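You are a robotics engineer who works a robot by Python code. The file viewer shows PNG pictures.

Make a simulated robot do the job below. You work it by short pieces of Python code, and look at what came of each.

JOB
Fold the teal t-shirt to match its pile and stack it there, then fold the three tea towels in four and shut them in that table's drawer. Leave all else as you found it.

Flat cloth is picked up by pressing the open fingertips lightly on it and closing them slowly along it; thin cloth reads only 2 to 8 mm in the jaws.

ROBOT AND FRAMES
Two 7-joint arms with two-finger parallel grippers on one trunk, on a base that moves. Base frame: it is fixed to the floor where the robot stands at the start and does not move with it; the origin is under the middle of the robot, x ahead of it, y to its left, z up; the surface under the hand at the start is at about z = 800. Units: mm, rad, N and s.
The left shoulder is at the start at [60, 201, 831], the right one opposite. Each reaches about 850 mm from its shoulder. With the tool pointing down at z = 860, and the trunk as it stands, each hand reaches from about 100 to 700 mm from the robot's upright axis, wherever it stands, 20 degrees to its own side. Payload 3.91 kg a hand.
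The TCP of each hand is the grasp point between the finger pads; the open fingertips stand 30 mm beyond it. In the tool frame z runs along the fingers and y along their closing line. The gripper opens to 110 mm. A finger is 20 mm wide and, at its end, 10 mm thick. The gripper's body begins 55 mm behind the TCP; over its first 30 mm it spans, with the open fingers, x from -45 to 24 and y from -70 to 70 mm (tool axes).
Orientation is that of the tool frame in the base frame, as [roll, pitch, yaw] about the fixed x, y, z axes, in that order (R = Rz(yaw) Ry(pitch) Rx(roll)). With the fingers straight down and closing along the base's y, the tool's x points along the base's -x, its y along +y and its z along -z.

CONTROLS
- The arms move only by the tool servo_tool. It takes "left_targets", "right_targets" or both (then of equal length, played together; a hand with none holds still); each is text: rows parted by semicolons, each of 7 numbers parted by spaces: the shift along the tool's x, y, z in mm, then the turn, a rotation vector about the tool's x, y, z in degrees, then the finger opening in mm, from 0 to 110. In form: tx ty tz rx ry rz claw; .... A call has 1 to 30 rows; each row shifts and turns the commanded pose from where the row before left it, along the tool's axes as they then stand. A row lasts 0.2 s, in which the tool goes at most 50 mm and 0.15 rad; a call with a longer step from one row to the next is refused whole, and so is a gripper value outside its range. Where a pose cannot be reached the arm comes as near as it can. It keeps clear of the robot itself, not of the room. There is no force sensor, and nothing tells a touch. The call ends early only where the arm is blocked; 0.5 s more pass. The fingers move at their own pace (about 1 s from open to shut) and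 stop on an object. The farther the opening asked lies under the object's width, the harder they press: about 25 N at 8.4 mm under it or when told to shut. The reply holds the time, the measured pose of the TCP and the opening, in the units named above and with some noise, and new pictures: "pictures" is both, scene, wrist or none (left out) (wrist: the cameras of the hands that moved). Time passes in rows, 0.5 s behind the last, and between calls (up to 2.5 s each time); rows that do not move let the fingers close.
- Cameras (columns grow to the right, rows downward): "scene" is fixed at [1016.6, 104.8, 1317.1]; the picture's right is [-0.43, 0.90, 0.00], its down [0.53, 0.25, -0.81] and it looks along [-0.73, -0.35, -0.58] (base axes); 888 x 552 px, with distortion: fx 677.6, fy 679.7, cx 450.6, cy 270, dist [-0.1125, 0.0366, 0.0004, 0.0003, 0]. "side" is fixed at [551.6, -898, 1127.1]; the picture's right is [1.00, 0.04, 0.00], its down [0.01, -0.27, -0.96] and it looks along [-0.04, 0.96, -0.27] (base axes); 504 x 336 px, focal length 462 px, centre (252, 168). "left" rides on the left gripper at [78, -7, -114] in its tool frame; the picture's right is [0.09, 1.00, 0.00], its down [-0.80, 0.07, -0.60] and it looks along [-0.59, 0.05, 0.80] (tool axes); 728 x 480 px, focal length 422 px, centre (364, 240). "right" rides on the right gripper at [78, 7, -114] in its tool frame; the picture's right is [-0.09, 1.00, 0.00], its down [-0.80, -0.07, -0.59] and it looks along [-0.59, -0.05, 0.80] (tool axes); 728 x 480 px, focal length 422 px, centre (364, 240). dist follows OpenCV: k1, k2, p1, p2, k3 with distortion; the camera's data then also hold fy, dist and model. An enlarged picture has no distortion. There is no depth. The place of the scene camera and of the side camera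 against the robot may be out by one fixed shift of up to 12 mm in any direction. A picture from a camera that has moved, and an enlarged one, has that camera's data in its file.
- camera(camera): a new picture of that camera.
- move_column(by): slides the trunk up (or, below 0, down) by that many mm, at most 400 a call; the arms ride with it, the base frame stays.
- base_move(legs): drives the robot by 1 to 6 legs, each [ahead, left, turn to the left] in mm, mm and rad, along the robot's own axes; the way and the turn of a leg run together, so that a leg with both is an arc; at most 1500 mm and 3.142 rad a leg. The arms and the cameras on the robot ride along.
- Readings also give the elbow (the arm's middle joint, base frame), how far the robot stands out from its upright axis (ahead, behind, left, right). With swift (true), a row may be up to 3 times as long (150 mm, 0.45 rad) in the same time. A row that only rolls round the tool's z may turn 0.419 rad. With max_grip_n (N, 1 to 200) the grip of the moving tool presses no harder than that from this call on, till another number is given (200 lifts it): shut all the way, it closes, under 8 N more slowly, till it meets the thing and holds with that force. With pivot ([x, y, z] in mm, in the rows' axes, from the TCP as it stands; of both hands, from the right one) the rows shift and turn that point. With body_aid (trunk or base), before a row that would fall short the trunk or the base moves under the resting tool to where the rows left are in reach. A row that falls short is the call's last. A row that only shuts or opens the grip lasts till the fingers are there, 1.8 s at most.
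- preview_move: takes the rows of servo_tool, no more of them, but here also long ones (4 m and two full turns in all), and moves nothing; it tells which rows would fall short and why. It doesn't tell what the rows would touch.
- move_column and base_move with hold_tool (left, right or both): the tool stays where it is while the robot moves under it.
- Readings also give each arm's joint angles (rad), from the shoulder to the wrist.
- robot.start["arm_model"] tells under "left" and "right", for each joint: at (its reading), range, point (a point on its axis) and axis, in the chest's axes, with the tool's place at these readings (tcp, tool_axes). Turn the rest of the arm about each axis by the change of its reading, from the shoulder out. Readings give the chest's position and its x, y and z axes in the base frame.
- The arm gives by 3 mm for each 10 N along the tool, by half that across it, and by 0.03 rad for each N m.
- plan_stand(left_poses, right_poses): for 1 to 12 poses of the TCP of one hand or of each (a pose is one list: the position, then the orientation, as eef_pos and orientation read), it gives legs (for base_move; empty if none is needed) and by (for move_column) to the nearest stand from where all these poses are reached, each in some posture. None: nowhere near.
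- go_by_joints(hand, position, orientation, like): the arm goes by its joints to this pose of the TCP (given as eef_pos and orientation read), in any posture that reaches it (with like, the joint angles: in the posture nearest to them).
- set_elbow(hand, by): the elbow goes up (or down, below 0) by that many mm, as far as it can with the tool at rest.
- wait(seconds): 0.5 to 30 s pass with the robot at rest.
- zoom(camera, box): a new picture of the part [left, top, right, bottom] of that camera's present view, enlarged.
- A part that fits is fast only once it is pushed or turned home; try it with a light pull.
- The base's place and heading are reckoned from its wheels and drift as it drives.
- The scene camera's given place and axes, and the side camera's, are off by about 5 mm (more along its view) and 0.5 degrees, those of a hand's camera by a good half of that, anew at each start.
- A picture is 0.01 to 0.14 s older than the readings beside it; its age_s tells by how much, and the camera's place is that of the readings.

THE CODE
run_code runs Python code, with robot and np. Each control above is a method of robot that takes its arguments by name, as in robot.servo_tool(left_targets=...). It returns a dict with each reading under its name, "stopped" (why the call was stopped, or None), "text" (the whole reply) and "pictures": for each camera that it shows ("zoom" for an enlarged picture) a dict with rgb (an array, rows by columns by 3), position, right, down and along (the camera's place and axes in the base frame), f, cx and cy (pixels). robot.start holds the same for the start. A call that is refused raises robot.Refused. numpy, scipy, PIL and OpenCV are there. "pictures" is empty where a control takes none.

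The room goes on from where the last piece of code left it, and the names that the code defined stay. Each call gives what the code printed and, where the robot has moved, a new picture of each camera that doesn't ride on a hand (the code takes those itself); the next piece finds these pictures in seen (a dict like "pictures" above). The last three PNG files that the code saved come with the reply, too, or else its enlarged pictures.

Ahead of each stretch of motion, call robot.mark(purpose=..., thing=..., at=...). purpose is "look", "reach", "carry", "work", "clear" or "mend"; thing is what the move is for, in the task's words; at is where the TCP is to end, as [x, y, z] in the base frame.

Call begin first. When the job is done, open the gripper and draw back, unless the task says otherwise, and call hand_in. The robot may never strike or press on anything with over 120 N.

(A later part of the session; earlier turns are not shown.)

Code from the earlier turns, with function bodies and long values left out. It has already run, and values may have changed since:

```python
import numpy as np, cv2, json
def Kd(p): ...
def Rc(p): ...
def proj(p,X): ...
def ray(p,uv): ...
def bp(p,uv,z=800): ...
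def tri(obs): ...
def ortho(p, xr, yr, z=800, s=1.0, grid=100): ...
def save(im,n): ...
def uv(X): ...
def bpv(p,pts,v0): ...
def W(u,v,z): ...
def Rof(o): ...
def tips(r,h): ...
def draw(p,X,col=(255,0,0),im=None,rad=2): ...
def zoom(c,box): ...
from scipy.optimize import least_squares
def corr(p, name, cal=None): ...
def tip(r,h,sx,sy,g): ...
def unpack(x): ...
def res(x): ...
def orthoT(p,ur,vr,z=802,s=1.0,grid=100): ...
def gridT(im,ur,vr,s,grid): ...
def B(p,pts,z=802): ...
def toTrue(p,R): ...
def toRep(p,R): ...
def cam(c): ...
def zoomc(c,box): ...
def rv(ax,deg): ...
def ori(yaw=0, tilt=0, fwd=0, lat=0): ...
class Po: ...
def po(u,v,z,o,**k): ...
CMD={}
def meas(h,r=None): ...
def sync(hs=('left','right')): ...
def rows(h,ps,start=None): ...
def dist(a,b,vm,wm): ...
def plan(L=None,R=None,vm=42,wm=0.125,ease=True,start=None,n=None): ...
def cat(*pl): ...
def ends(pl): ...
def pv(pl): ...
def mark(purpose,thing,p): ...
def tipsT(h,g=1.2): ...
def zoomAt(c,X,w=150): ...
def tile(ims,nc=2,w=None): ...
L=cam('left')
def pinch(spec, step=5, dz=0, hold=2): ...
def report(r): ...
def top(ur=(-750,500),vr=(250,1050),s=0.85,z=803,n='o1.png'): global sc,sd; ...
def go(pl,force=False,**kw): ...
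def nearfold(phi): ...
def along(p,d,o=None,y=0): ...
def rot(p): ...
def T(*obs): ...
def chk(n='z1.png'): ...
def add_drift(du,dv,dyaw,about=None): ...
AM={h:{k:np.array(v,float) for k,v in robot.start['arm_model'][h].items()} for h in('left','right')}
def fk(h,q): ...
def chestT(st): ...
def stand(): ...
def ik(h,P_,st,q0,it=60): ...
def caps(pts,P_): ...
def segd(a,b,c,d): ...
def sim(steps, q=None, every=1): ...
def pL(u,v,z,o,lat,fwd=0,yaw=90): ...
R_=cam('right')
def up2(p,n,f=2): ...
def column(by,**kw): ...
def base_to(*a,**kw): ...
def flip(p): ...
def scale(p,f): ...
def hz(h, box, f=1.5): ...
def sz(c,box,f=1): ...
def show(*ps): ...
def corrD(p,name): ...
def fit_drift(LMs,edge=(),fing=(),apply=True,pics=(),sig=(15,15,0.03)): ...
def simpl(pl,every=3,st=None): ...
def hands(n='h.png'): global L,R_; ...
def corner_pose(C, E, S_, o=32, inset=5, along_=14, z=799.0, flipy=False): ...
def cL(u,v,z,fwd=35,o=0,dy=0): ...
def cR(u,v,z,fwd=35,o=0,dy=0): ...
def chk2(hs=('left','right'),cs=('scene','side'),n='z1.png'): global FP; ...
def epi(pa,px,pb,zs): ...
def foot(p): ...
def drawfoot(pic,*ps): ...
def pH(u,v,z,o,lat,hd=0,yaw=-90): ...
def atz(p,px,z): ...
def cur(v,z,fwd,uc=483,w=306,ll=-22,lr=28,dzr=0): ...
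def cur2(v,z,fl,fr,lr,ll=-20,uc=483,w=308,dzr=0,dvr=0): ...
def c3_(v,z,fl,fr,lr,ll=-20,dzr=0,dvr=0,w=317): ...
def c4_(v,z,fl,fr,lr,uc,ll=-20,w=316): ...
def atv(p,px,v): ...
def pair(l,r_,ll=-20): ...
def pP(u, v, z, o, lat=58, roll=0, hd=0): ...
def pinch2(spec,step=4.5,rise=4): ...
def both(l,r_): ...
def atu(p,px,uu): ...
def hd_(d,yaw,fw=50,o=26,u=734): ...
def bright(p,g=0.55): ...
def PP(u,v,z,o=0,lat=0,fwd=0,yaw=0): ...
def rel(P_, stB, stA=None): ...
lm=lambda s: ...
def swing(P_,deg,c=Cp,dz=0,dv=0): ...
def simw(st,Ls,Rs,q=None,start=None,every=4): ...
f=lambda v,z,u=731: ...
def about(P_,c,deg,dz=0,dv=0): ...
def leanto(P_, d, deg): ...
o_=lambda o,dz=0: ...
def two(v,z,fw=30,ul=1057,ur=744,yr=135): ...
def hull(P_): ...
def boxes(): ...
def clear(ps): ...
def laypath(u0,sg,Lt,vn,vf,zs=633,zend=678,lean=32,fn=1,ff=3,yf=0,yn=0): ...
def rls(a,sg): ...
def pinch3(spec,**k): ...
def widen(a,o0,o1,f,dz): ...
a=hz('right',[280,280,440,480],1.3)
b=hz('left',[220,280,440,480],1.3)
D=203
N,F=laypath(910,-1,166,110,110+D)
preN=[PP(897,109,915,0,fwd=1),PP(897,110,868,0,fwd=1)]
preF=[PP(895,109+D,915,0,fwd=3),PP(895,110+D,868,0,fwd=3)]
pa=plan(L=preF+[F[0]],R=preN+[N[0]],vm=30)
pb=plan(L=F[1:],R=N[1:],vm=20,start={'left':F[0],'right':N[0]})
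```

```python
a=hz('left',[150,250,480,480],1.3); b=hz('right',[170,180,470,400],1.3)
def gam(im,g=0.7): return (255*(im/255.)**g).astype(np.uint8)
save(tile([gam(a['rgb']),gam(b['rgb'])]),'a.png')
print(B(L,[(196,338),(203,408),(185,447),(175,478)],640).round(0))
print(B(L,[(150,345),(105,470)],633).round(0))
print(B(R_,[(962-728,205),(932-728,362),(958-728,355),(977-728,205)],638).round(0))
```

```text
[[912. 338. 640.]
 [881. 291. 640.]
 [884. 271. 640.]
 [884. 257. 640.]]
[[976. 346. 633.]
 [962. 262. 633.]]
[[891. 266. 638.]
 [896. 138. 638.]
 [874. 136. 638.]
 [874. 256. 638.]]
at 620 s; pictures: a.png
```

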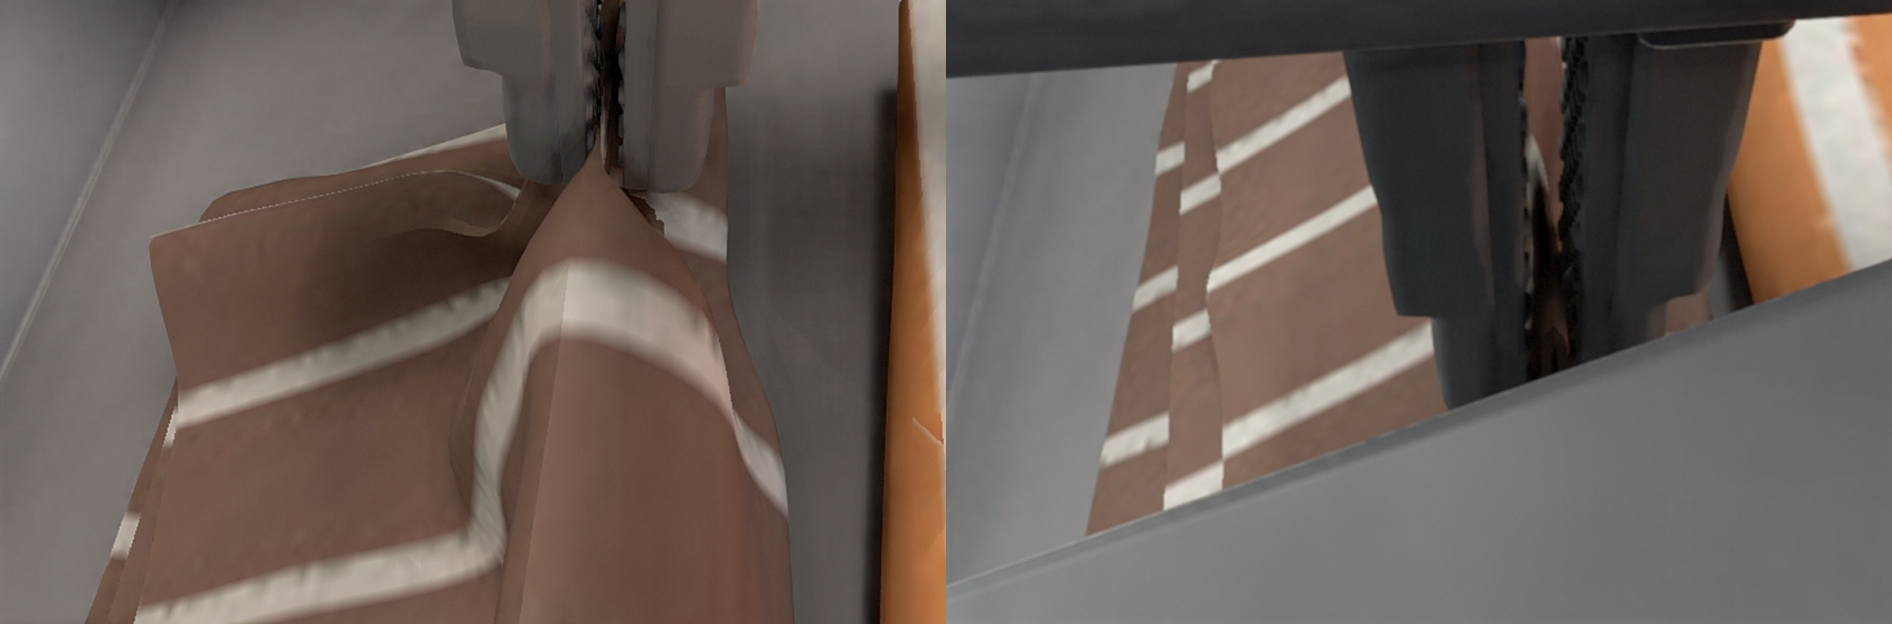

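```python
def rl2(a,sg):
    return [a.mv(u=sg*2,z=-2,o=14),a.mv(u=sg*5,z=-3,o=24),a.mv(u=sg*7,z=-2.5,o=24),a.mv(u=sg*8,z=-2,o=24),a.mv(u=sg*9,z=-1.5,o=24)]
pr={'left':rl2(CMD['left'],-1),'right':rl2(CMD['right'],-1)}
def back(a,d): return Po(a.tip-a.R[:,2]*d,a.R,a.o)
el,er=pr['left'][-1],pr['right'][-1]
oL=[back(el,25).mv(u=-6),back(el,70).mv(u=-10),PP(730,305,860,40,lat=8,fwd=3)]
oR=[back(er,25).mv(u=-6),back(er,70).mv(u=-10),PP(730,100,860,40,lat=8,fwd=1)]
pw=plan(L=oL,R=oR,vm=30,start={'left':el,'right':er})
print(clear(pw['left']),clear(pw['right']))
mark('clear','brown tea towel',oR[-1])
r=go(cat(pr,pw))
hands()
print([ (j['range']) for j in robot.start['arm_model']['left']['joints']] if 'joints' in robot.start['arm_model']['left'] else robot.start['arm_model']['left'])
```

```text
{'front': 146, 'wallR': 84, 'wallL': 206, 'floor': 42, 'table': 24} {'front': 28, 'wallR': 84, 'wallL': 206, 'floor': 42, 'table': 220}
t 623.4 stopped None | chest [ 841.9 -231.8 1142.8] hd -22.7
  left tip(u,v,z)=[733.3 303.8 859. ] dir=[ 0.14   0.052 -0.989] y=[ 0.99  -0.008  0.14 ] o=40.9 err [ 3.3 -1.2 -1. ] elb [ 810.   135.7 1316.8] q [-0.57  1.21 -0.52  1.35  0.01  0.81  0.67]
  right tip(u,v,z)=[733.8 100.6 860.9] dir=[ 0.141  0.024 -0.99 ] y=[ 0.99  -0.005  0.141] o=42.7 err [3.8 0.6 0.9] elb [ 580.5   29.3 1368.1] q [-0.39  0.95  0.09  2.01 -0.71  0.39  0.79]
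{'at': [-0.78819, 0.22969, 0.12252, 1.3563, -0.24801, 1.83137, 0.88017], 'range': [[-2.25147, 2.25147], [-1.46608, 2.05949], [-2.56563, 2.56563], [0.03491, 2.6529], [-2.86234, 2.86234], [-2.00713, 2.00713], [-3.00197, 3.00197]], 'point': [[59.3, 146.6, -151.0], [59.1, 201.9, 0.2], [75.3, 220.4, 98.5], [113.0, 263.7, 328.1], [174.4, 189.3, 353.9], [305.0, 31.3, 408.8], [305.0, 31.3, 338.8]], 'axis': [[-0.001, 0.3434, 0.9392], [0.7093, 0.6623, -0.2414], [-0.1595, -0.1829, -0.9701], [0.7879, 0.5685, -0.2367], [-0.6152, 0.7447, -0.2587], [0.7709, 0.6369, 0.0005], [-0.0011, 0.0005, 1.0]], 'slides': [False, False, False, False, False, False, False], 'tcp': [305.2, 31.2, 203.8], 'tool_axes': [[-1.0, 0.0, -0.0011], [0.0, 1.0, -0.0005], [0.0011, -0.0005, -1.0]]}
at 623 s; pictures: scene, side, h.png
```

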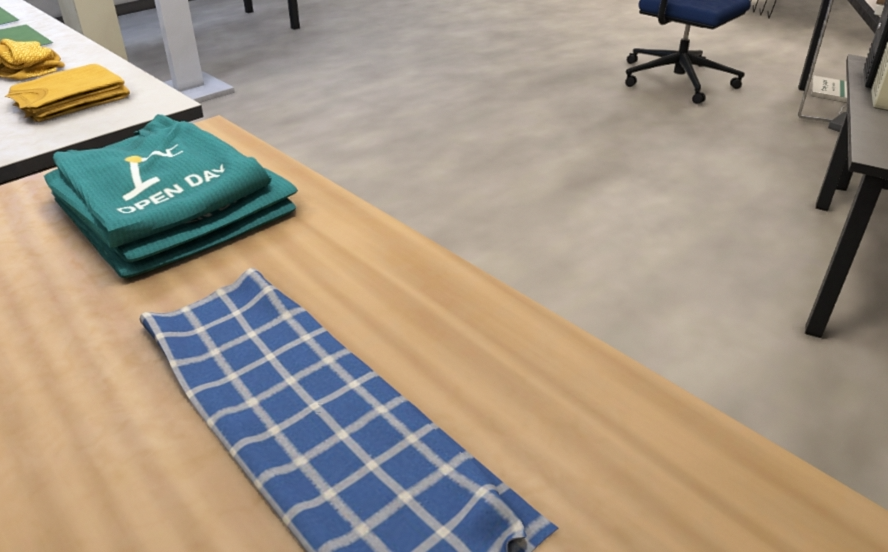

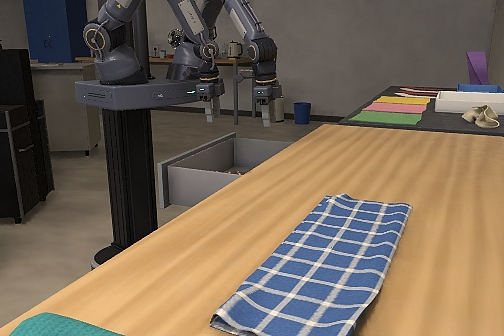

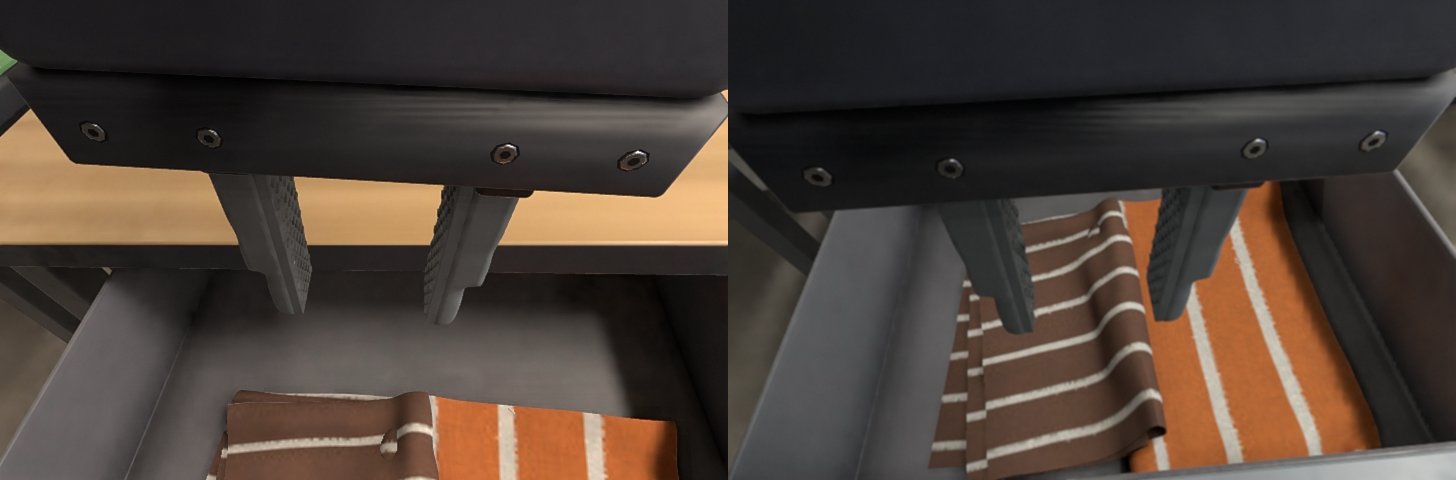

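```python
a=hz('right',[180,180,500,480],1.6); b=hz('left',[190,360,470,480],1.2)
save(gam(a['rgb'],.85),'a.png');save(gam(b['rgb'],.85),'b.png')
print(B(R_,[(930-728,467),(968-728,478),(990-728,474),(1165-728,432),(1118-728,198),(1150-728,330)],642).round(0))
print(B(L,[(228,403),(240,391),(432,394)],642).round(0))
print(T((L,(415,392)),(R_,(1110-728,198))))
```

```text
[[898.  99. 642.]
 [866.  88. 642.]
 [848.  89. 642.]
 [707. 103. 642.]
 [713. 360. 642.]
 [704. 191. 642.]]
[[886. 330. 642.]
 [878. 341. 642.]
 [710. 346. 642.]]
(array([722.5, 337.7, 667.3]), np.float64(0.5))
at 623 s; pictures: a.png, b.png
```

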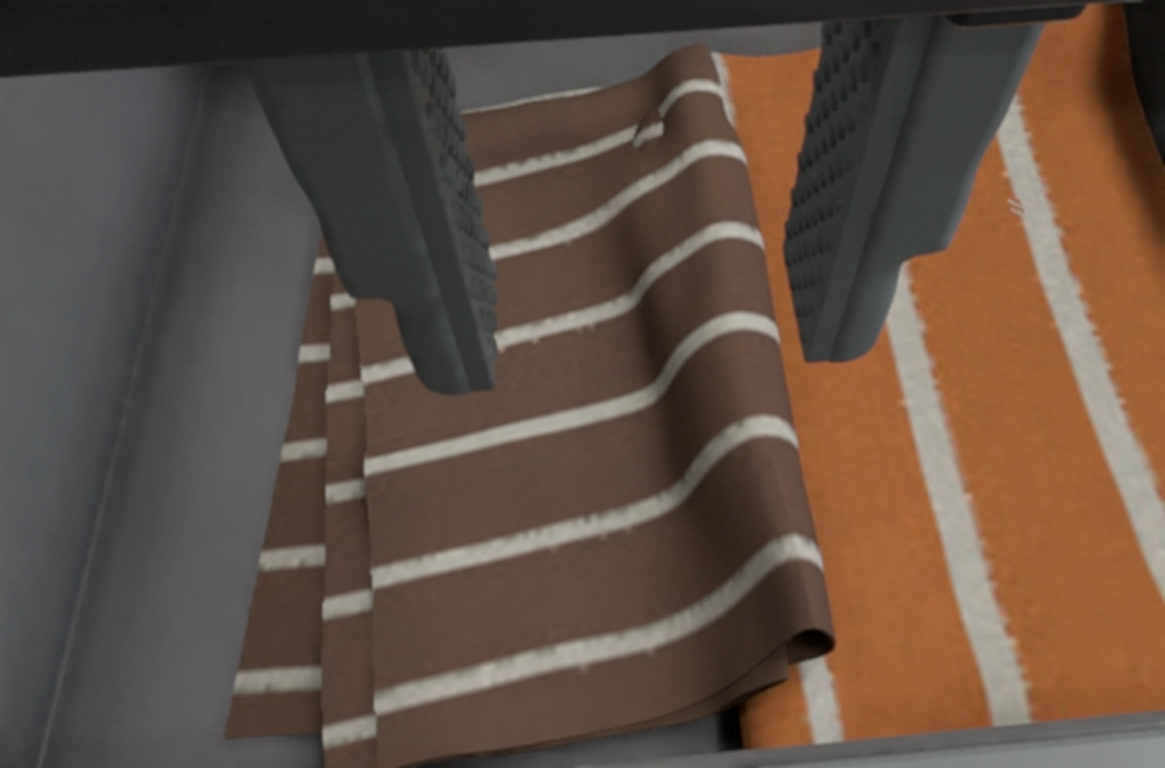

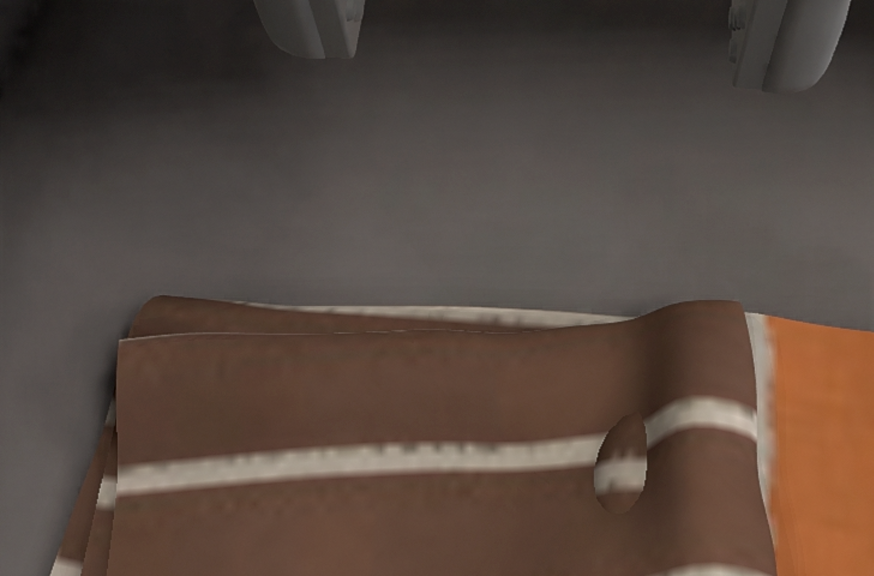

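```python
S=cam('scene')
z1=sz('scene',[120,250,340,400],1.0); z2=sz('scene',[360,420,580,552],1.0); z3=sz('side',[200,180,430,336],1.7)
save(tile([z1['rgb'],z2['rgb']]),'a.png'); save(z3['rgb'],'b.png')
print(z1['rgb'].shape,z2['rgb'].shape,z3['rgb'].shape)
```

```text
(549, 888, 3) (549, 888, 3) (571, 857, 3)
at 623 s; pictures: a.png, b.png
```

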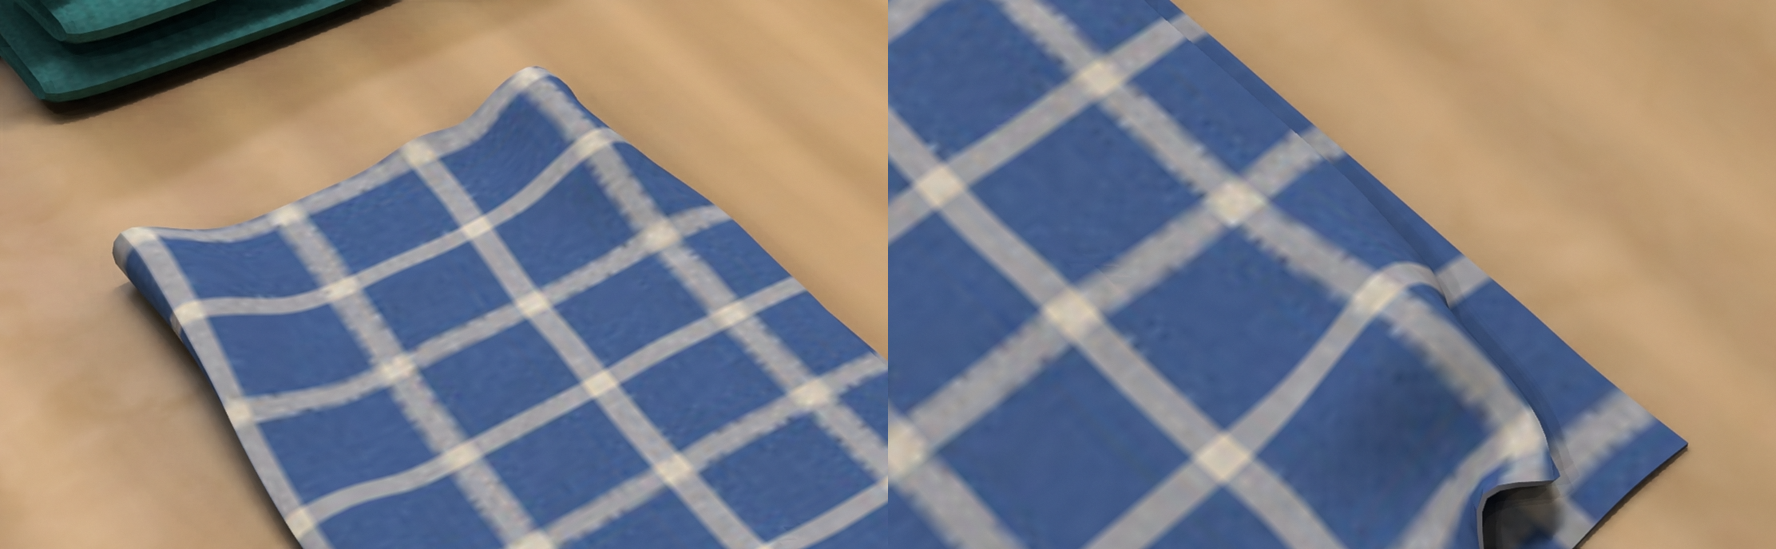

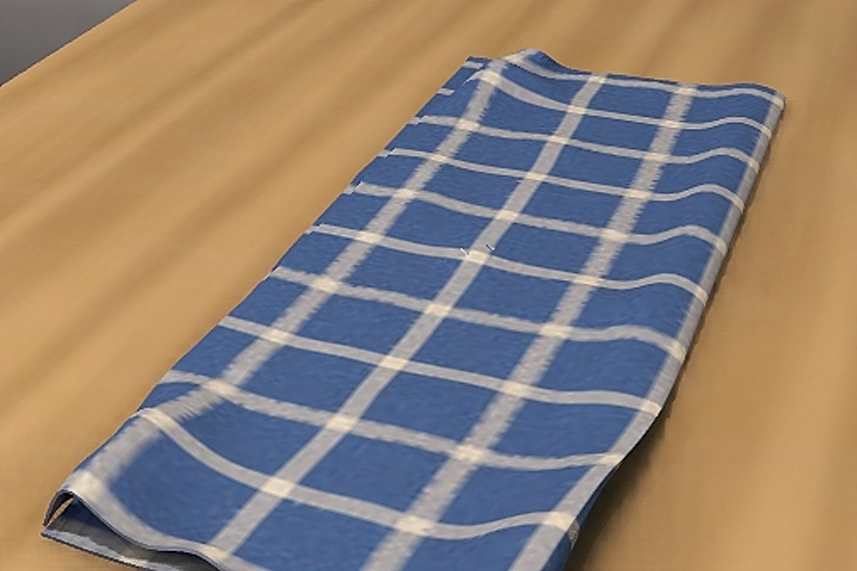

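```python
zS=sz('scene',[120,240,600,552],1.0)
ur=(-270,320);vr=(560,830)
a=gridT(orthoT(zS,ur,vr,803,2.6,0),ur,vr,2.6,50); b=gridT(orthoT(z3,ur,vr,803,2.6,0),ur,vr,2.6,50)
save(np.vstack([a,b]),'o.png')
```

```text
at 623 s; pictures: o.png
```

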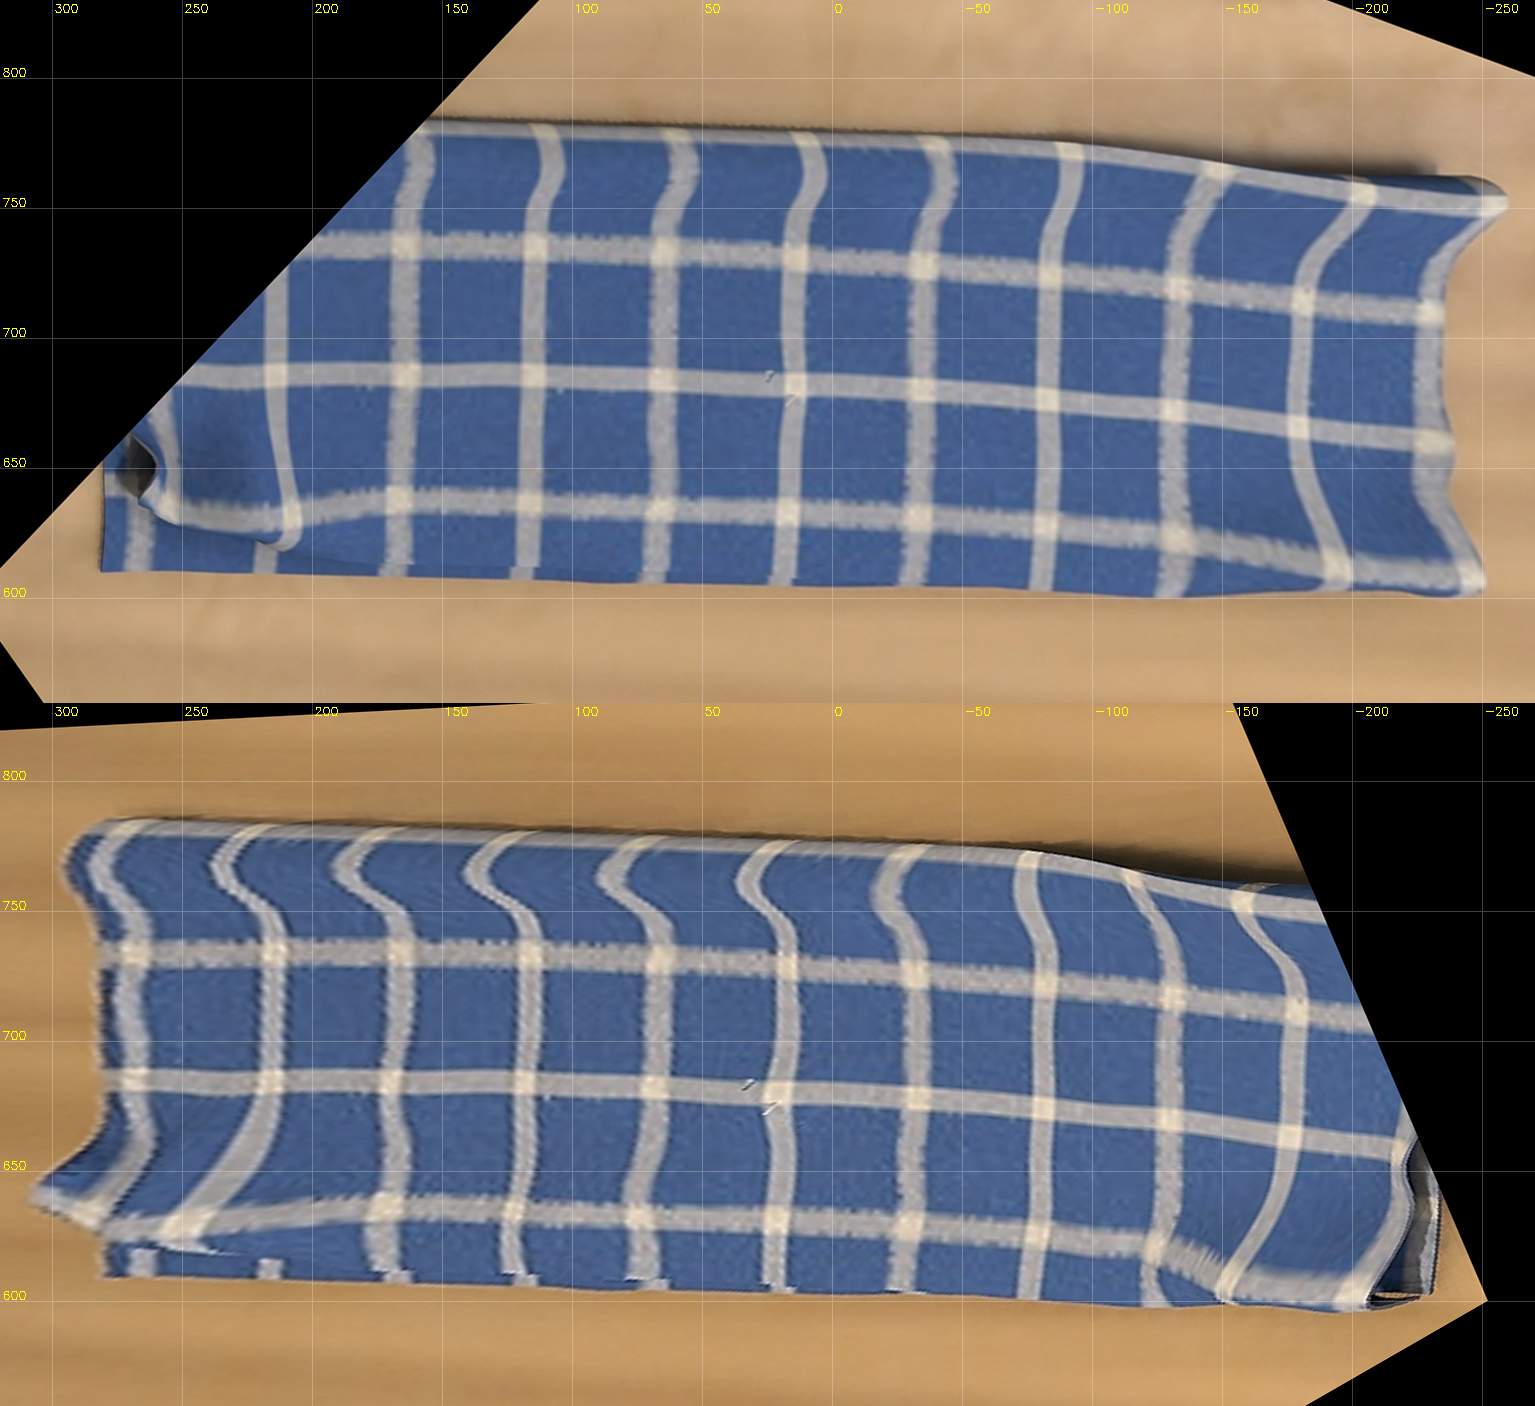

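```python
def gapinfo(st,l,r_,q):
    C={};out={}
    for h,P_ in(('left',l),('right',r_)):
        qq,e,pts=ik(h,P_,st,q[h]);C[h]=caps(pts,P_);out[h]=(qq,e,pts)
    ds=[(segd(a[0],a[1],b[0],b[1])-a[2]-b[2],i,j) for i,a in enumerate(C['left']) for j,b in enumerate(C['right'])]
    return out,min(ds)
q0={'left':np.array([-0.2,1.44,-0.36,0.75,0.0,1.0,0.42-np.pi]),'right':np.array([-0.56,1.3,-0.04,1.43,-0.45,0.63,0.65])}
for hd in (-20,-30,-40):
  for du,av in ((100,110),(100,150),(160,130),(160,170),(220,170),(220,210)):
    st=(25+du,av,hd,1143)
    o,g=gapinfo(st,PP(20,756,800,64,fwd=0,yaw=178),PP(25,622,800,64,fwd=1,yaw=-2),q0)
    print(hd,du,av,'e %.0f %.0f'%(o['left'][1],o['right'][1]),o['left'][0].round(1),o['right'][0].round(1),'gap %.0f'%g[0],g[1:])
```

```text
-20 100 110 e 0 0 [-0.2  1.4 -0.4  0.8  0.   1.  -2.7] [-0.5  1.4  0.   1.2 -0.5  0.8  0.5] gap -7 (1, 1)
-20 100 150 e 0 0 [-0.3  1.3 -0.4  1.   0.   0.8 -2.7] [-0.5  1.3 -0.   1.4 -0.5  0.7  0.6] gap 5 (1, 1)
-20 160 130 e 0 0 [-0.3  1.5 -0.4  0.7  0.   1.  -2.6] [-0.4  1.3 -0.   1.3 -0.5  0.7  0.4] gap -5 (1, 1)
-20 160 170 e 0 0 [-0.4  1.4 -0.4  0.9  0.   0.9 -2.6] [-0.4  1.2 -0.1  1.5 -0.5  0.6  0.5] gap 6 (1, 1)
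-20 220 170 e 0 0 [-0.4  1.6 -0.4  0.6  0.   1.1 -2.5] [-0.3  1.2 -0.1  1.5 -0.5  0.6  0.4] gap 2 (1, 1)
-20 220 210 e 0 0 [-0.5  1.5 -0.4  0.9  0.   0.9 -2.4] [-0.3  1.1 -0.1  1.7 -0.6  0.5  0.4] gap 10 (1, 1)
-30 100 110 e 0 0 [-0.1  1.3 -0.4  1.   0.   0.8 -2.7] [-0.6  1.5  0.1  1.  -0.5  0.9  0.4] gap 3 (1, 1)
-30 100 150 e 0 0 [-0.1  1.2 -0.4  1.2  0.   0.7 -2.7] [-0.6  1.4  0.   1.2 -0.5  0.8  0.5] gap 12 (1, 1)
-30 160 130 e 0 0 [-0.2  1.3 -0.4  1.   0.   0.9 -2.6] [-0.5  1.4  0.1  1.1 -0.5  0.8  0.4] gap 4 (1, 1)
-30 160 170 e 0 0 [-0.2  1.3 -0.4  1.2  0.   0.8 -2.6] [-0.5  1.3  0.   1.3 -0.5  0.7  0.5] gap 12 (1, 1)
-30 220 170 e 0 0 [-0.3  1.4 -0.4  0.9  0.   0.9 -2.5] [-0.4  1.3  0.   1.3 -0.5  0.7  0.3] gap 9 (1, 1)
-30 220 210 e 0 0 [-0.4  1.3 -0.4  1.1  0.1  0.8 -2.5] [-0.4  1.2 -0.   1.5 -0.6  0.6  0.4] gap 16 (1, 1)
-40 100 110 e 0 0 [ 0.1  1.1 -0.4  1.2  0.1  0.7 -2.8] [-0.7  1.7  0.1  0.7 -0.5  1.   0.4] gap 9 (1, 1)
-40 100 150 e 0 0 [ 0.   1.1 -0.4  1.4  0.1  0.6 -2.7] [-0.7  1.5  0.1  1.  -0.5  0.9  0.4] gap 17 (1, 1)
-40 160 130 e 0 0 [-0.   1.2 -0.4  1.2  0.1  0.8 -2.7] [-0.6  1.6  0.1  0.9 -0.5  0.9  0.3] gap 10 (1, 1)
-40 160 170 e 0 0 [-0.1  1.2 -0.4  1.3  0.1  0.7 -2.6] [-0.6  1.5  0.1  1.2 -0.5  0.8  0.4] gap 17 (1, 1)
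-40 220 170 e 0 0 [-0.1  1.3 -0.4  1.2  0.1  0.8 -2.5] [-0.5  1.4  0.1  1.2 -0.5  0.8  0.3] gap 14 (1, 1)
-40 220 210 e 0 0 [-0.2  1.2 -0.4  1.3  0.1  0.7 -2.5] [-0.5  1.3  0.   1.4 -0.6  0.7  0.3] gap 21 (1, 1)
at 623 s; pictures: none, as the robot has not moved
```

```python
def simq(st,Ls,Rs,q,start):
    pl=plan(L=Ls,R=Rs,start=start);q=dict(q);me=0;mg=(1e9,);mj=1e9
    for l,r_ in zip(pl['left'],pl['right']):
        o,g=gapinfo(st,l,r_,q);q={h:o[h][0] for h in o};me=max(me,o['left'][1],o['right'][1]);mg=min(mg,g)
        mj=min(mj,*[np.min(np.minimum(q[h]-AM[h]['range'][:,0],AM[h]['range'][:,1]-q[h])) for h in q])
    return q,'e %.0f gap %.0f %s lim %.2f'%(me,mg[0],mg[1:],mj),{h:uv(o[h][2][3])[0].round(0) for h in o}
Db=134
Nb,Fb=laypath(600,1,232,116,116+Db,zs=646,zend=690,lean=32,fn=1,ff=0,yf=180)
print(clear(Nb),clear(Fb),clear(rl2(Nb[-1],1)),clear(rl2(Fb[-1],1)))
for hd in (-20,-30,-40):
  stP=(185,170,hd,1143)
  pF,pN=PP(20,756,804,0,fwd=0,yaw=178),PP(25,622,804,0,fwd=1,yaw=-2)
  o,g=gapinfo(stP,pF,pN,q0);q1={h:o[h][0] for h in o}
  for su,sv in ((800,-230),(880,-230),(880,-180),(960,-200)):
    st=(su,sv,hd,1143)
    tN,tF=PP(600,116,1075,0,fwd=1),PP(600,116+Db,1075,0,fwd=0,yaw=180)
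    q2,s1,_=simq(stP,[pF.mv(z=270),rel(tF,st,stP)],[pN.mv(z=270),rel(tN,st,stP)],q1,{'left':pF,'right':pN})
    q3,s2,el=simq(st,Fb,Nb,q2,{'left':tF,'right':tN})
    print(hd,su,sv,'| lift',s1,'| lay',s2,q3['left'].round(1),q3['right'].round(1))
```

```text
{'front': 25, 'wallR': 160, 'wallL': 16, 'floor': 52, 'table': 214} {'front': 153, 'wallR': 160, 'wallL': 16, 'floor': 52, 'table': 17} {'front': 23, 'wallR': 306, 'wallL': 7, 'floor': 42, 'table': 214} {'front': 153, 'wallR': 306, 'wallL': 7, 'floor': 42, 'table': 16}
-20 800 -230 | lift e 0 gap -20 (1, 1) lim 0.44 | lay e 0 gap 6 (1, 1) lim 0.00 [ 0.8  1.3  0.3  1.7 -0.5  0.2 -3. ] [-1.1  1.9 -0.2  1.  -0.5  1.   1.1]
-20 880 -230 | lift e 0 gap -20 (1, 1) lim 0.44 | lay e 0 gap 9 (1, 1) lim 0.00 [ 0.5  1.4  0.3  1.6 -0.3  0.1 -3. ] [-1.1  1.8 -0.3  1.3 -0.5  0.8  1.1]
-20 880 -180 | lift e 0 gap -20 (1, 1) lim 0.44 | lay e 0 gap 15 (1, 1) lim 0.00 [ 0.5  1.4  0.2  1.8 -0.3 -0.1 -3. ] [-1.2  1.8 -0.2  1.5 -0.5  0.7  1.2]
-20 960 -200 | lift e 0 gap -21 (1, 1) lim 0.25 | lay e 0 gap 17 (1, 1) lim 0.04 [ 0.3  1.4  0.2  1.6 -0.1 -0.  -3. ] [-1.1  1.7 -0.4  1.6 -0.4  0.5  1.1]
-30 800 -230 | lift e 0 gap -17 (1, 1) lim 0.42 | lay e 0 gap 9 (1, 1) lim 0.00 [ 1.   1.3  0.4  1.8 -0.6  0.1 -3. ] [-1.2  1.9 -0.1  0.9 -0.5  1.1  1.1]
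-30 880 -230 | lift e 0 gap -17 (1, 1) lim 0.42 | lay e 0 gap 11 (1, 1) lim 0.00 [ 0.7  1.3  0.3  1.7 -0.3  0.  -3. ] [-1.1  1.8 -0.2  1.2 -0.5  0.9  1.1]
-30 880 -180 | lift e 0 gap -17 (1, 1) lim 0.42 | lay e 0 gap 18 (1, 1) lim 0.05 [ 0.7  1.3  0.2  1.9 -0.4 -0.2 -3. ] [-1.2  1.8 -0.2  1.4 -0.5  0.8  1.2]
-30 960 -200 | lift e 0 gap -17 (1, 1) lim 0.42 | lay e 0 gap 18 (1, 1) lim 0.07 [ 0.5  1.4  0.2  1.7 -0.2 -0.1 -2.9] [-1.1  1.8 -0.3  1.5 -0.6  0.6  1.1]
-40 800 -230 | lift e 0 gap -14 (1, 1) lim 0.39 | lay e 0 gap -4 (0, 1) lim 0.00 [ 1.3  1.2  0.5  1.8 -0.7  0.1 -3. ] [-1.3  2.  -0.   0.8 -0.5  1.1  1. ]
-40 880 -230 | lift e 0 gap -15 (1, 1) lim 0.39 | lay e 0 gap 14 (1, 1) lim 0.00 [ 1.   1.2  0.3  1.8 -0.4 -0.  -3. ] [-1.2  1.9 -0.1  1.1 -0.6  0.9  1. ]
-40 880 -180 | lift e 0 gap -15 (1, 1) lim 0.39 | lay e 0 gap 1 (0, 1) lim 0.10 [ 1.   1.2  0.2  2.  -0.5 -0.2 -2.9] [-1.3  1.8 -0.1  1.3 -0.6  0.8  1.1]
-40 960 -200 | lift e 0 gap -15 (1, 1) lim 0.39 | lay e 0 gap 19 (1, 1) lim 0.09 [ 0.7  1.3  0.2  1.8 -0.3 -0.2 -2.9] [-1.2  1.8 -0.2  1.4 -0.7  0.7  1.1]
at 623 s; pictures: none, as the robot has not moved
```

```python
Nb,Fb=laypath(905,-1,232,116,116+Db,zs=640,zend=695,lean=32,fn=1,ff=0,yf=180)
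print(clear(Nb),clear(Fb),clear(rl2(Nb[-1],-1)),clear(rl2(Fb[-1],-1)))
for hd in (-20,-30,-40):
  stP=(165,180,hd,1143)
  pF,pN=PP(20,756,804,0,fwd=0,yaw=178),PP(25,622,804,0,fwd=1,yaw=-2)
  o,g=gapinfo(stP,pF,pN,q0);q1={h:o[h][0] for h in o}
  for su,sv in ((850,-230),(850,-190),(920,-190)):
   for ln,fn_ in ((0,1),(10,1),(10,8)):
    st=(su,sv,hd,1143)
    tN,tF=PP(905,116,1070,0,lat=ln,fwd=fn_),PP(905,116+Db,1070,0,lat=-ln,fwd=0,yaw=180)
    mN,mF=PP(25,600,1070,0,lat=ln,fwd=fn_),PP(25,600+Db,1070,0,lat=-ln,fwd=0,yaw=180)
    q2,s1,_=simq(stP,[mF,rel(tF,st,stP)],[mN,rel(tN,st,stP)],q1,{'left':pF,'right':pN})
    q3,s2,el=simq(st,Fb,Nb,q2,{'left':tF,'right':tN})
    print(hd,su,sv,ln,fn_,'| lift',s1,'| lay',s2,q3['left'].round(1),q3['right'].round(1))
```

```text
{'front': 29, 'wallR': 53, 'wallL': 133, 'floor': 57, 'table': 215} {'front': 153, 'wallR': 53, 'wallL': 133, 'floor': 57, 'table': 18} {'front': 27, 'wallR': 44, 'wallL': 263, 'floor': 47, 'table': 214} {'front': 153, 'wallR': 44, 'wallL': 263, 'floor': 47, 'table': 17}
-20 850 -230 0 1 | lift e 0 gap -13 (1, 1) lim 0.33 | lay e 0 gap -5 (1, 1) lim 0.10 [-0.5  2.  -0.6  0.5 -0.   1.4 -2.2] [ 0.4  1.4  0.4  1.6 -0.7  0.4  0. ]
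-20 850 -230 10 1 | lift e 0 gap 9 (1, 1) lim 0.19 | lay e 0 gap 15 (1, 1) lim 0.10 [-0.5  2.  -0.6  0.5 -0.   1.4 -2.2] [ 0.4  1.4  0.4  1.6 -0.7  0.4  0. ]
-20 850 -230 10 8 | lift e 0 gap 10 (1, 1) lim 0.19 | lay e 0 gap 15 (1, 1) lim 0.10 [-0.5  2.  -0.6  0.5 -0.   1.4 -2.2] [ 0.4  1.4  0.4  1.6 -0.7  0.4  0. ]
-20 850 -190 0 1 | lift e 0 gap -13 (1, 1) lim 0.43 | lay e 0 gap 2 (1, 1) lim 0.17 [-0.7  1.9 -0.5  0.7 -0.   1.3 -2.1] [ 0.5  1.4  0.3  1.8 -0.9  0.3  0.2]
-20 850 -190 10 1 | lift e 0 gap 9 (1, 1) lim 0.28 | lay e 0 gap 15 (1, 1) lim 0.17 [-0.7  1.9 -0.5  0.7 -0.   1.3 -2.1] [ 0.5  1.4  0.3  1.8 -0.9  0.3  0.2]
-20 850 -190 10 8 | lift e 0 gap 10 (1, 1) lim 0.28 | lay e 0 gap 15 (1, 1) lim 0.17 [-0.7  1.9 -0.5  0.7 -0.   1.3 -2.1] [ 0.5  1.4  0.3  1.8 -0.9  0.3  0.2]
-20 920 -190 0 1 | lift e 0 gap -13 (1, 1) lim 0.43 | lay e 13 gap 6 (1, 1) lim 0.00 [-0.5  2.1 -0.   0.2 -0.6  1.6 -2. ] [ 0.7  1.4  0.4  1.7 -0.8  0.5 -0.1]
-20 920 -190 10 1 | lift e 0 gap 9 (1, 1) lim 0.41 | lay e 13 gap 20 (1, 1) lim 0.00 [-0.5  2.1 -0.   0.2 -0.6  1.6 -2. ] [ 0.7  1.4  0.4  1.7 -0.8  0.5 -0.1]
-20 920 -190 10 8 | lift e 0 gap 10 (1, 1) lim 0.41 | lay e 13 gap 20 (1, 1) lim 0.00 [-0.5  2.1 -0.   0.2 -0.6  1.6 -2. ] [ 0.7  1.4  0.4  1.7 -0.8  0.5 -0.1]
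-30 850 -230 0 1 | lift e 0 gap -9 (1, 1) lim 0.37 | lay e 0 gap -2 (1, 1) lim 0.18 [-0.5  1.8 -0.6  0.8  0.   1.2 -2.2] [ 0.2  1.5  0.4  1.5 -0.6  0.5 -0. ]
-30 850 -230 10 1 | lift e 0 gap 14 (1, 1) lim 0.21 | lay e 0 gap 18 (1, 1) lim 0.15 [-0.5  1.8 -0.6  0.8  0.   1.2 -2.2] [ 0.2  1.5  0.4  1.5 -0.6  0.5 -0. ]
-30 850 -230 10 8 | lift e 0 gap 16 (1, 1) lim 0.21 | lay e 0 gap 18 (1, 1) lim 0.15 [-0.5  1.8 -0.6  0.8  0.   1.2 -2.2] [ 0.2  1.5  0.4  1.5 -0.6  0.5 -0. ]
-30 850 -190 0 1 | lift e 0 gap -9 (1, 1) lim 0.40 | lay e 0 gap 5 (1, 1) lim 0.25 [-0.6  1.8 -0.6  0.9  0.   1.1 -2.1] [ 0.3  1.5  0.3  1.7 -0.7  0.4  0. ]
-30 850 -190 10 1 | lift e 0 gap 14 (1, 1) lim 0.33 | lay e 0 gap 22 (1, 1) lim 0.23 [-0.6  1.8 -0.6  0.9  0.   1.1 -2.1] [ 0.3  1.5  0.3  1.7 -0.7  0.4  0. ]
-30 850 -190 10 8 | lift e 0 gap 16 (1, 1) lim 0.33 | lay e 0 gap 22 (1, 1) lim 0.23 [-0.6  1.8 -0.6  0.9  0.   1.1 -2.1] [ 0.3  1.5  0.3  1.7 -0.7  0.4  0.1]
-30 920 -190 0 1 | lift e 0 gap -9 (1, 1) lim 0.40 | lay e 0 gap 10 (1, 1) lim 0.11 [-0.5  1.9 -0.5  0.5 -0.   1.4 -2. ] [ 0.4  1.5  0.4  1.6 -0.7  0.5 -0.2]
-30 920 -190 10 1 | lift e 0 gap 14 (1, 1) lim 0.39 | lay e 0 gap 24 (1, 1) lim 0.11 [-0.5  1.9 -0.5  0.5 -0.   1.4 -2. ] [ 0.4  1.5  0.4  1.6 -0.7  0.5 -0.2]
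-30 920 -190 10 8 | lift e 0 gap 16 (1, 1) lim 0.39 | lay e 0 gap 24 (1, 1) lim 0.11 [-0.5  1.9 -0.5  0.5 -0.   1.4 -2. ] [ 0.4  1.5  0.4  1.6 -0.7  0.5 -0.2]
-40 850 -230 0 1 | lift e 0 gap -6 (1, 1) lim 0.36 | lay e 0 gap 1 (1, 1) lim 0.06 [-0.4  1.7 -0.7  1.   0.1  1.  -2.2] [ 0.   1.6  0.4  1.4 -0.6  0.6 -0.1]
-40 850 -230 10 1 | lift e 0 gap 18 (1, 1) lim 0.23 | lay e 0 gap 17 (0, 1) lim 0.04 [-0.4  1.7 -0.7  1.   0.1  1.  -2.2] [ 0.   1.6  0.4  1.4 -0.6  0.6 -0.1]
-40 850 -230 10 8 | lift e 0 gap 21 (1, 1) lim 0.23 | lay e 0 gap 17 (0, 1) lim 0.04 [-0.4  1.7 -0.7  1.   0.1  1.  -2.2] [ 0.   1.6  0.4  1.4 -0.6  0.6 -0.1]
-40 850 -190 0 1 | lift e 0 gap -6 (1, 1) lim 0.36 | lay e 0 gap -7 (0, 4) lim 0.13 [-0.5  1.7 -0.7  1.1  0.1  1.  -2.2] [ 0.1  1.6  0.4  1.5 -0.7  0.5 -0. ]
-40 850 -190 10 1 | lift e 0 gap 18 (1, 1) lim 0.36 | lay e 0 gap 5 (0, 1) lim 0.12 [-0.5  1.7 -0.7  1.1  0.2  1.  -2.2] [ 0.1  1.6  0.4  1.5 -0.6  0.5 -0. ]
-40 850 -190 10 8 | lift e 0 gap 21 (1, 1) lim 0.36 | lay e 0 gap 3 (0, 4) lim 0.12 [-0.5  1.7 -0.7  1.1  0.2  1.  -2.2] [ 0.1  1.6  0.4  1.5 -0.7  0.5 -0. ]
-40 920 -190 0 1 | lift e 0 gap -6 (1, 1) lim 0.36 | lay e 0 gap 14 (1, 1) lim 0.27 [-0.4  1.8 -0.6  0.8  0.   1.2 -2. ] [ 0.2  1.5  0.4  1.4 -0.6  0.6 -0.2]
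-40 920 -190 10 1 | lift e 0 gap 17 (1, 1) lim 0.36 | lay e 0 gap 26 (1, 1) lim 0.27 [-0.4  1.8 -0.6  0.8  0.   1.2 -2. ] [ 0.2  1.5  0.4  1.4 -0.6  0.6 -0.2]
-40 920 -190 10 8 | lift e 0 gap 21 (1, 1) lim 0.36 | lay e 0 gap 26 (1, 1) lim 0.27 [-0.4  1.8 -0.6  0.8  0.   1.2 -2. ] [ 0.2  1.5  0.4  1.4 -0.6  0.6 -0.2]
at 623 s; pictures: none, as the robot has not moved
```

```python
hN=PP(25,622,832,64,fwd=1,yaw=-2);hF=PP(20,756,832,64,fwd=0,yaw=178)
mark('reach','blue tea towel, at its midline',hN)
r=base_to(165,180,-30)
print(stand())
hands()
```

```text
leg [ 659.727 -440.619   -0.176]
t 627.8 stopped None | chest [ 171.4  187.9 1145.2] hd -32.8
  left tip(u,v,z)=[-34.1 695.5 858.3] dir=[ 0.129  0.076 -0.989] y=[0.975 0.171 0.14 ] o=40.5 err [0. 0. 0.] elb [  58.1  509.6 1312. ] q [-0.57  1.21 -0.52  1.34  0.01  0.81  0.67]
  right tip(u,v,z)=[  2.8 495.8 861.4] dir=[ 0.135  0.046 -0.99 ] y=[0.974 0.176 0.141] o=39.8 err [0. 0. 0.] elb [-146.   362.7 1365.4] q [-0.39  0.95  0.09  2.01 -0.71  0.4   0.79]
(np.float64(171.4), np.float64(187.9), np.float64(-30.31289291783659), np.float64(1145.2))
at 628 s; pictures: scene, side, h.png
```

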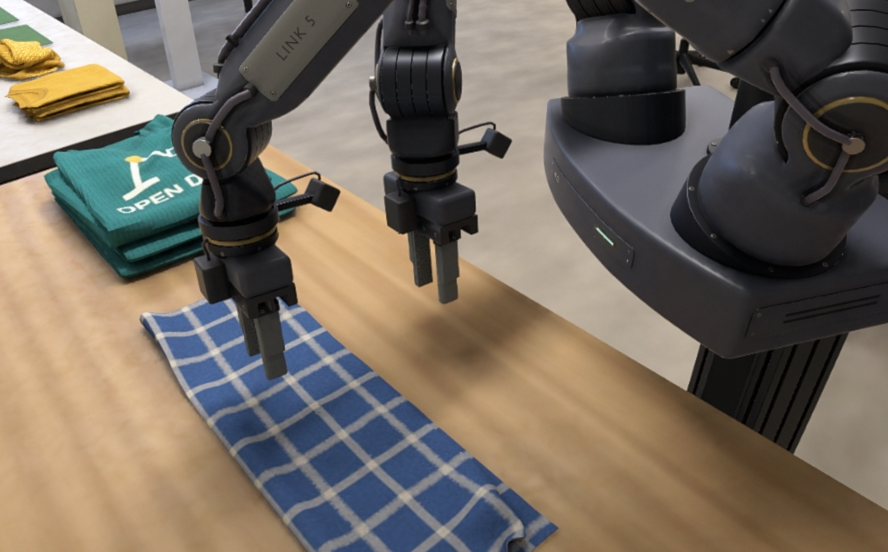

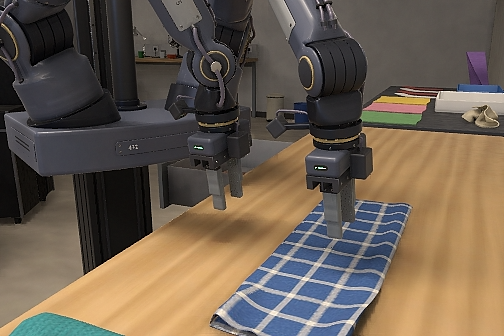

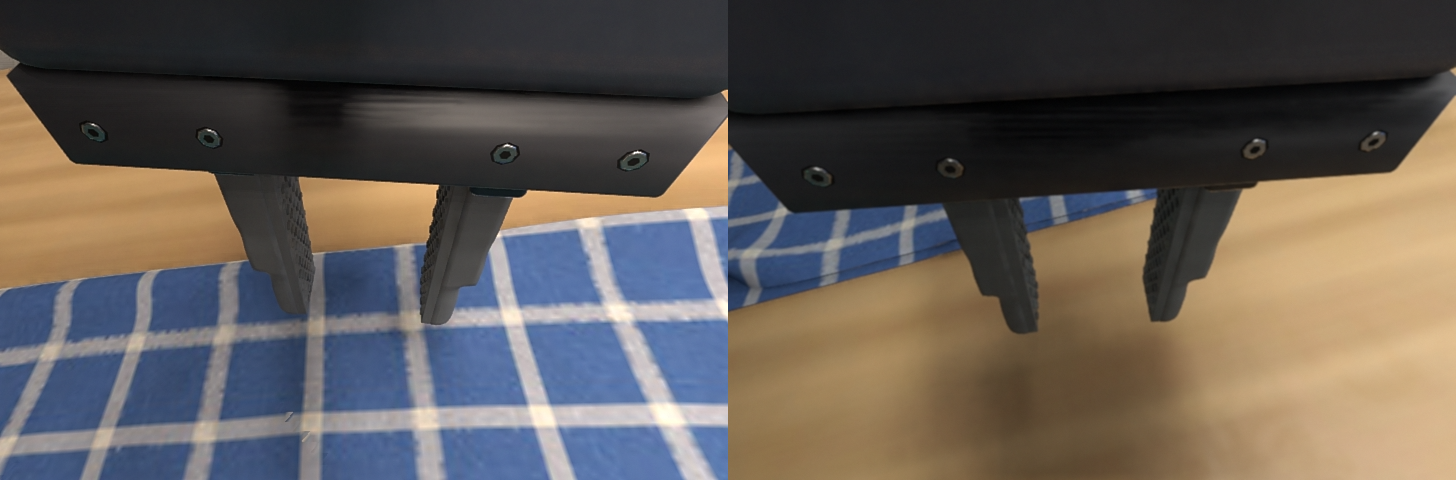

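```python
print(B(L,[(314,325),(312,424),(414,320),(426,418),(225,334),(212,431),(140,342),(122,437),(510,316),(541,416)],803).round(1))
print(B(R_,[(1061-728,222),(1133-728,202),(906-728,262),(830-728,283)],802).round(1))
print(B(R_,[(1057-728,197),(908-728,236),(834-728,246)],803).round(1))
```

```text
[[  -2.8  719.9  803. ]
 [  -1.2  670.   803. ]
 [ -54.9  714.3  803. ]
 [ -52.   666.   803. ]
 [  45.8  722.4  803. ]
 [  45.5  673.   803. ]
 [  93.9  725.4  803. ]
 [  89.5  675.9  803. ]
 [-102.   708.7  803. ]
 [-100.   660.5  803. ]]
[[  5.6 594.7 802. ]
 [-41.8 593.4 802. ]
 [106.  599.9 802. ]
 [154.5 601.4 802. ]]
[[  3.4 615.9 803. ]
 [104.3 620.5 803. ]
 [154.8 631.3 803. ]]
at 628 s; pictures: none, as the robot has not moved
```

```python
Hh=np.vstack([B(L,[(314,325),(312,424),(414,320),(426,418),(225,334),(212,431),(140,342),(510,316),(541,416)],803),B(R_,[(1061-728,222),(1133-728,202),(906-728,262),(830-728,283)],802)])[:,:2]
Ww=np.array([(14.2,730.8),(14.6,681.9),(-35,727.7),(-34.2,679.6),(65,733.8),(65,683.5),(114.2,735),(-83.5,724.2),(-82.3,676.5),(19,605),(-30.5,604),(119,607.5),(168.5,609)])+[1.7,-1]
c0=np.array(stand()[:2])
def rs(x):
    d=Hh-c0;return (c0+np.c_[d[:,0]*np.cos(x[2])+d[:,1]*np.sin(x[2]),d[:,1]*np.cos(x[2])-d[:,0]*np.sin(x[2])]+x[:2]-Ww).ravel()
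s=least_squares(rs,[0,0,0]);print(s.x[:2],np.degrees(s.x[2]),s.fun.reshape(-1,2).round(1))
add_drift(*s.x)
hands();print(stand())
print(B(L,[(314,325),(312,424)],803).round(1),B(R_,[(1061-728,222)],802).round(1))
S=cam('scene');sd=cam('side')
```

```text
[0.9519647  4.80689009] 2.084026410957044 [[ 1.7  0.9]
 [ 1.1 -0.1]
 [-1.4  0.3]
 [-1.   0. ]
 [-0.4 -1.4]
 [-2.5 -0.4]
 [-1.5 -1.3]
 [-0.1 -0.1]
 [-1.1 -0.6]
 [ 0.8  1.3]
 [ 2.8  2.7]
 [ 1.3  0.3]
 [ 0.3 -1.5]]
(np.float64(172.3), np.float64(192.7), np.float64(-28.22886650687954), np.float64(1145.2))
[[ 17.7 730.7 803. ]
 [ 17.3 680.8 803. ]] [[ 21.5 605.2 802. ]]
at 628 s; pictures: h.png
```

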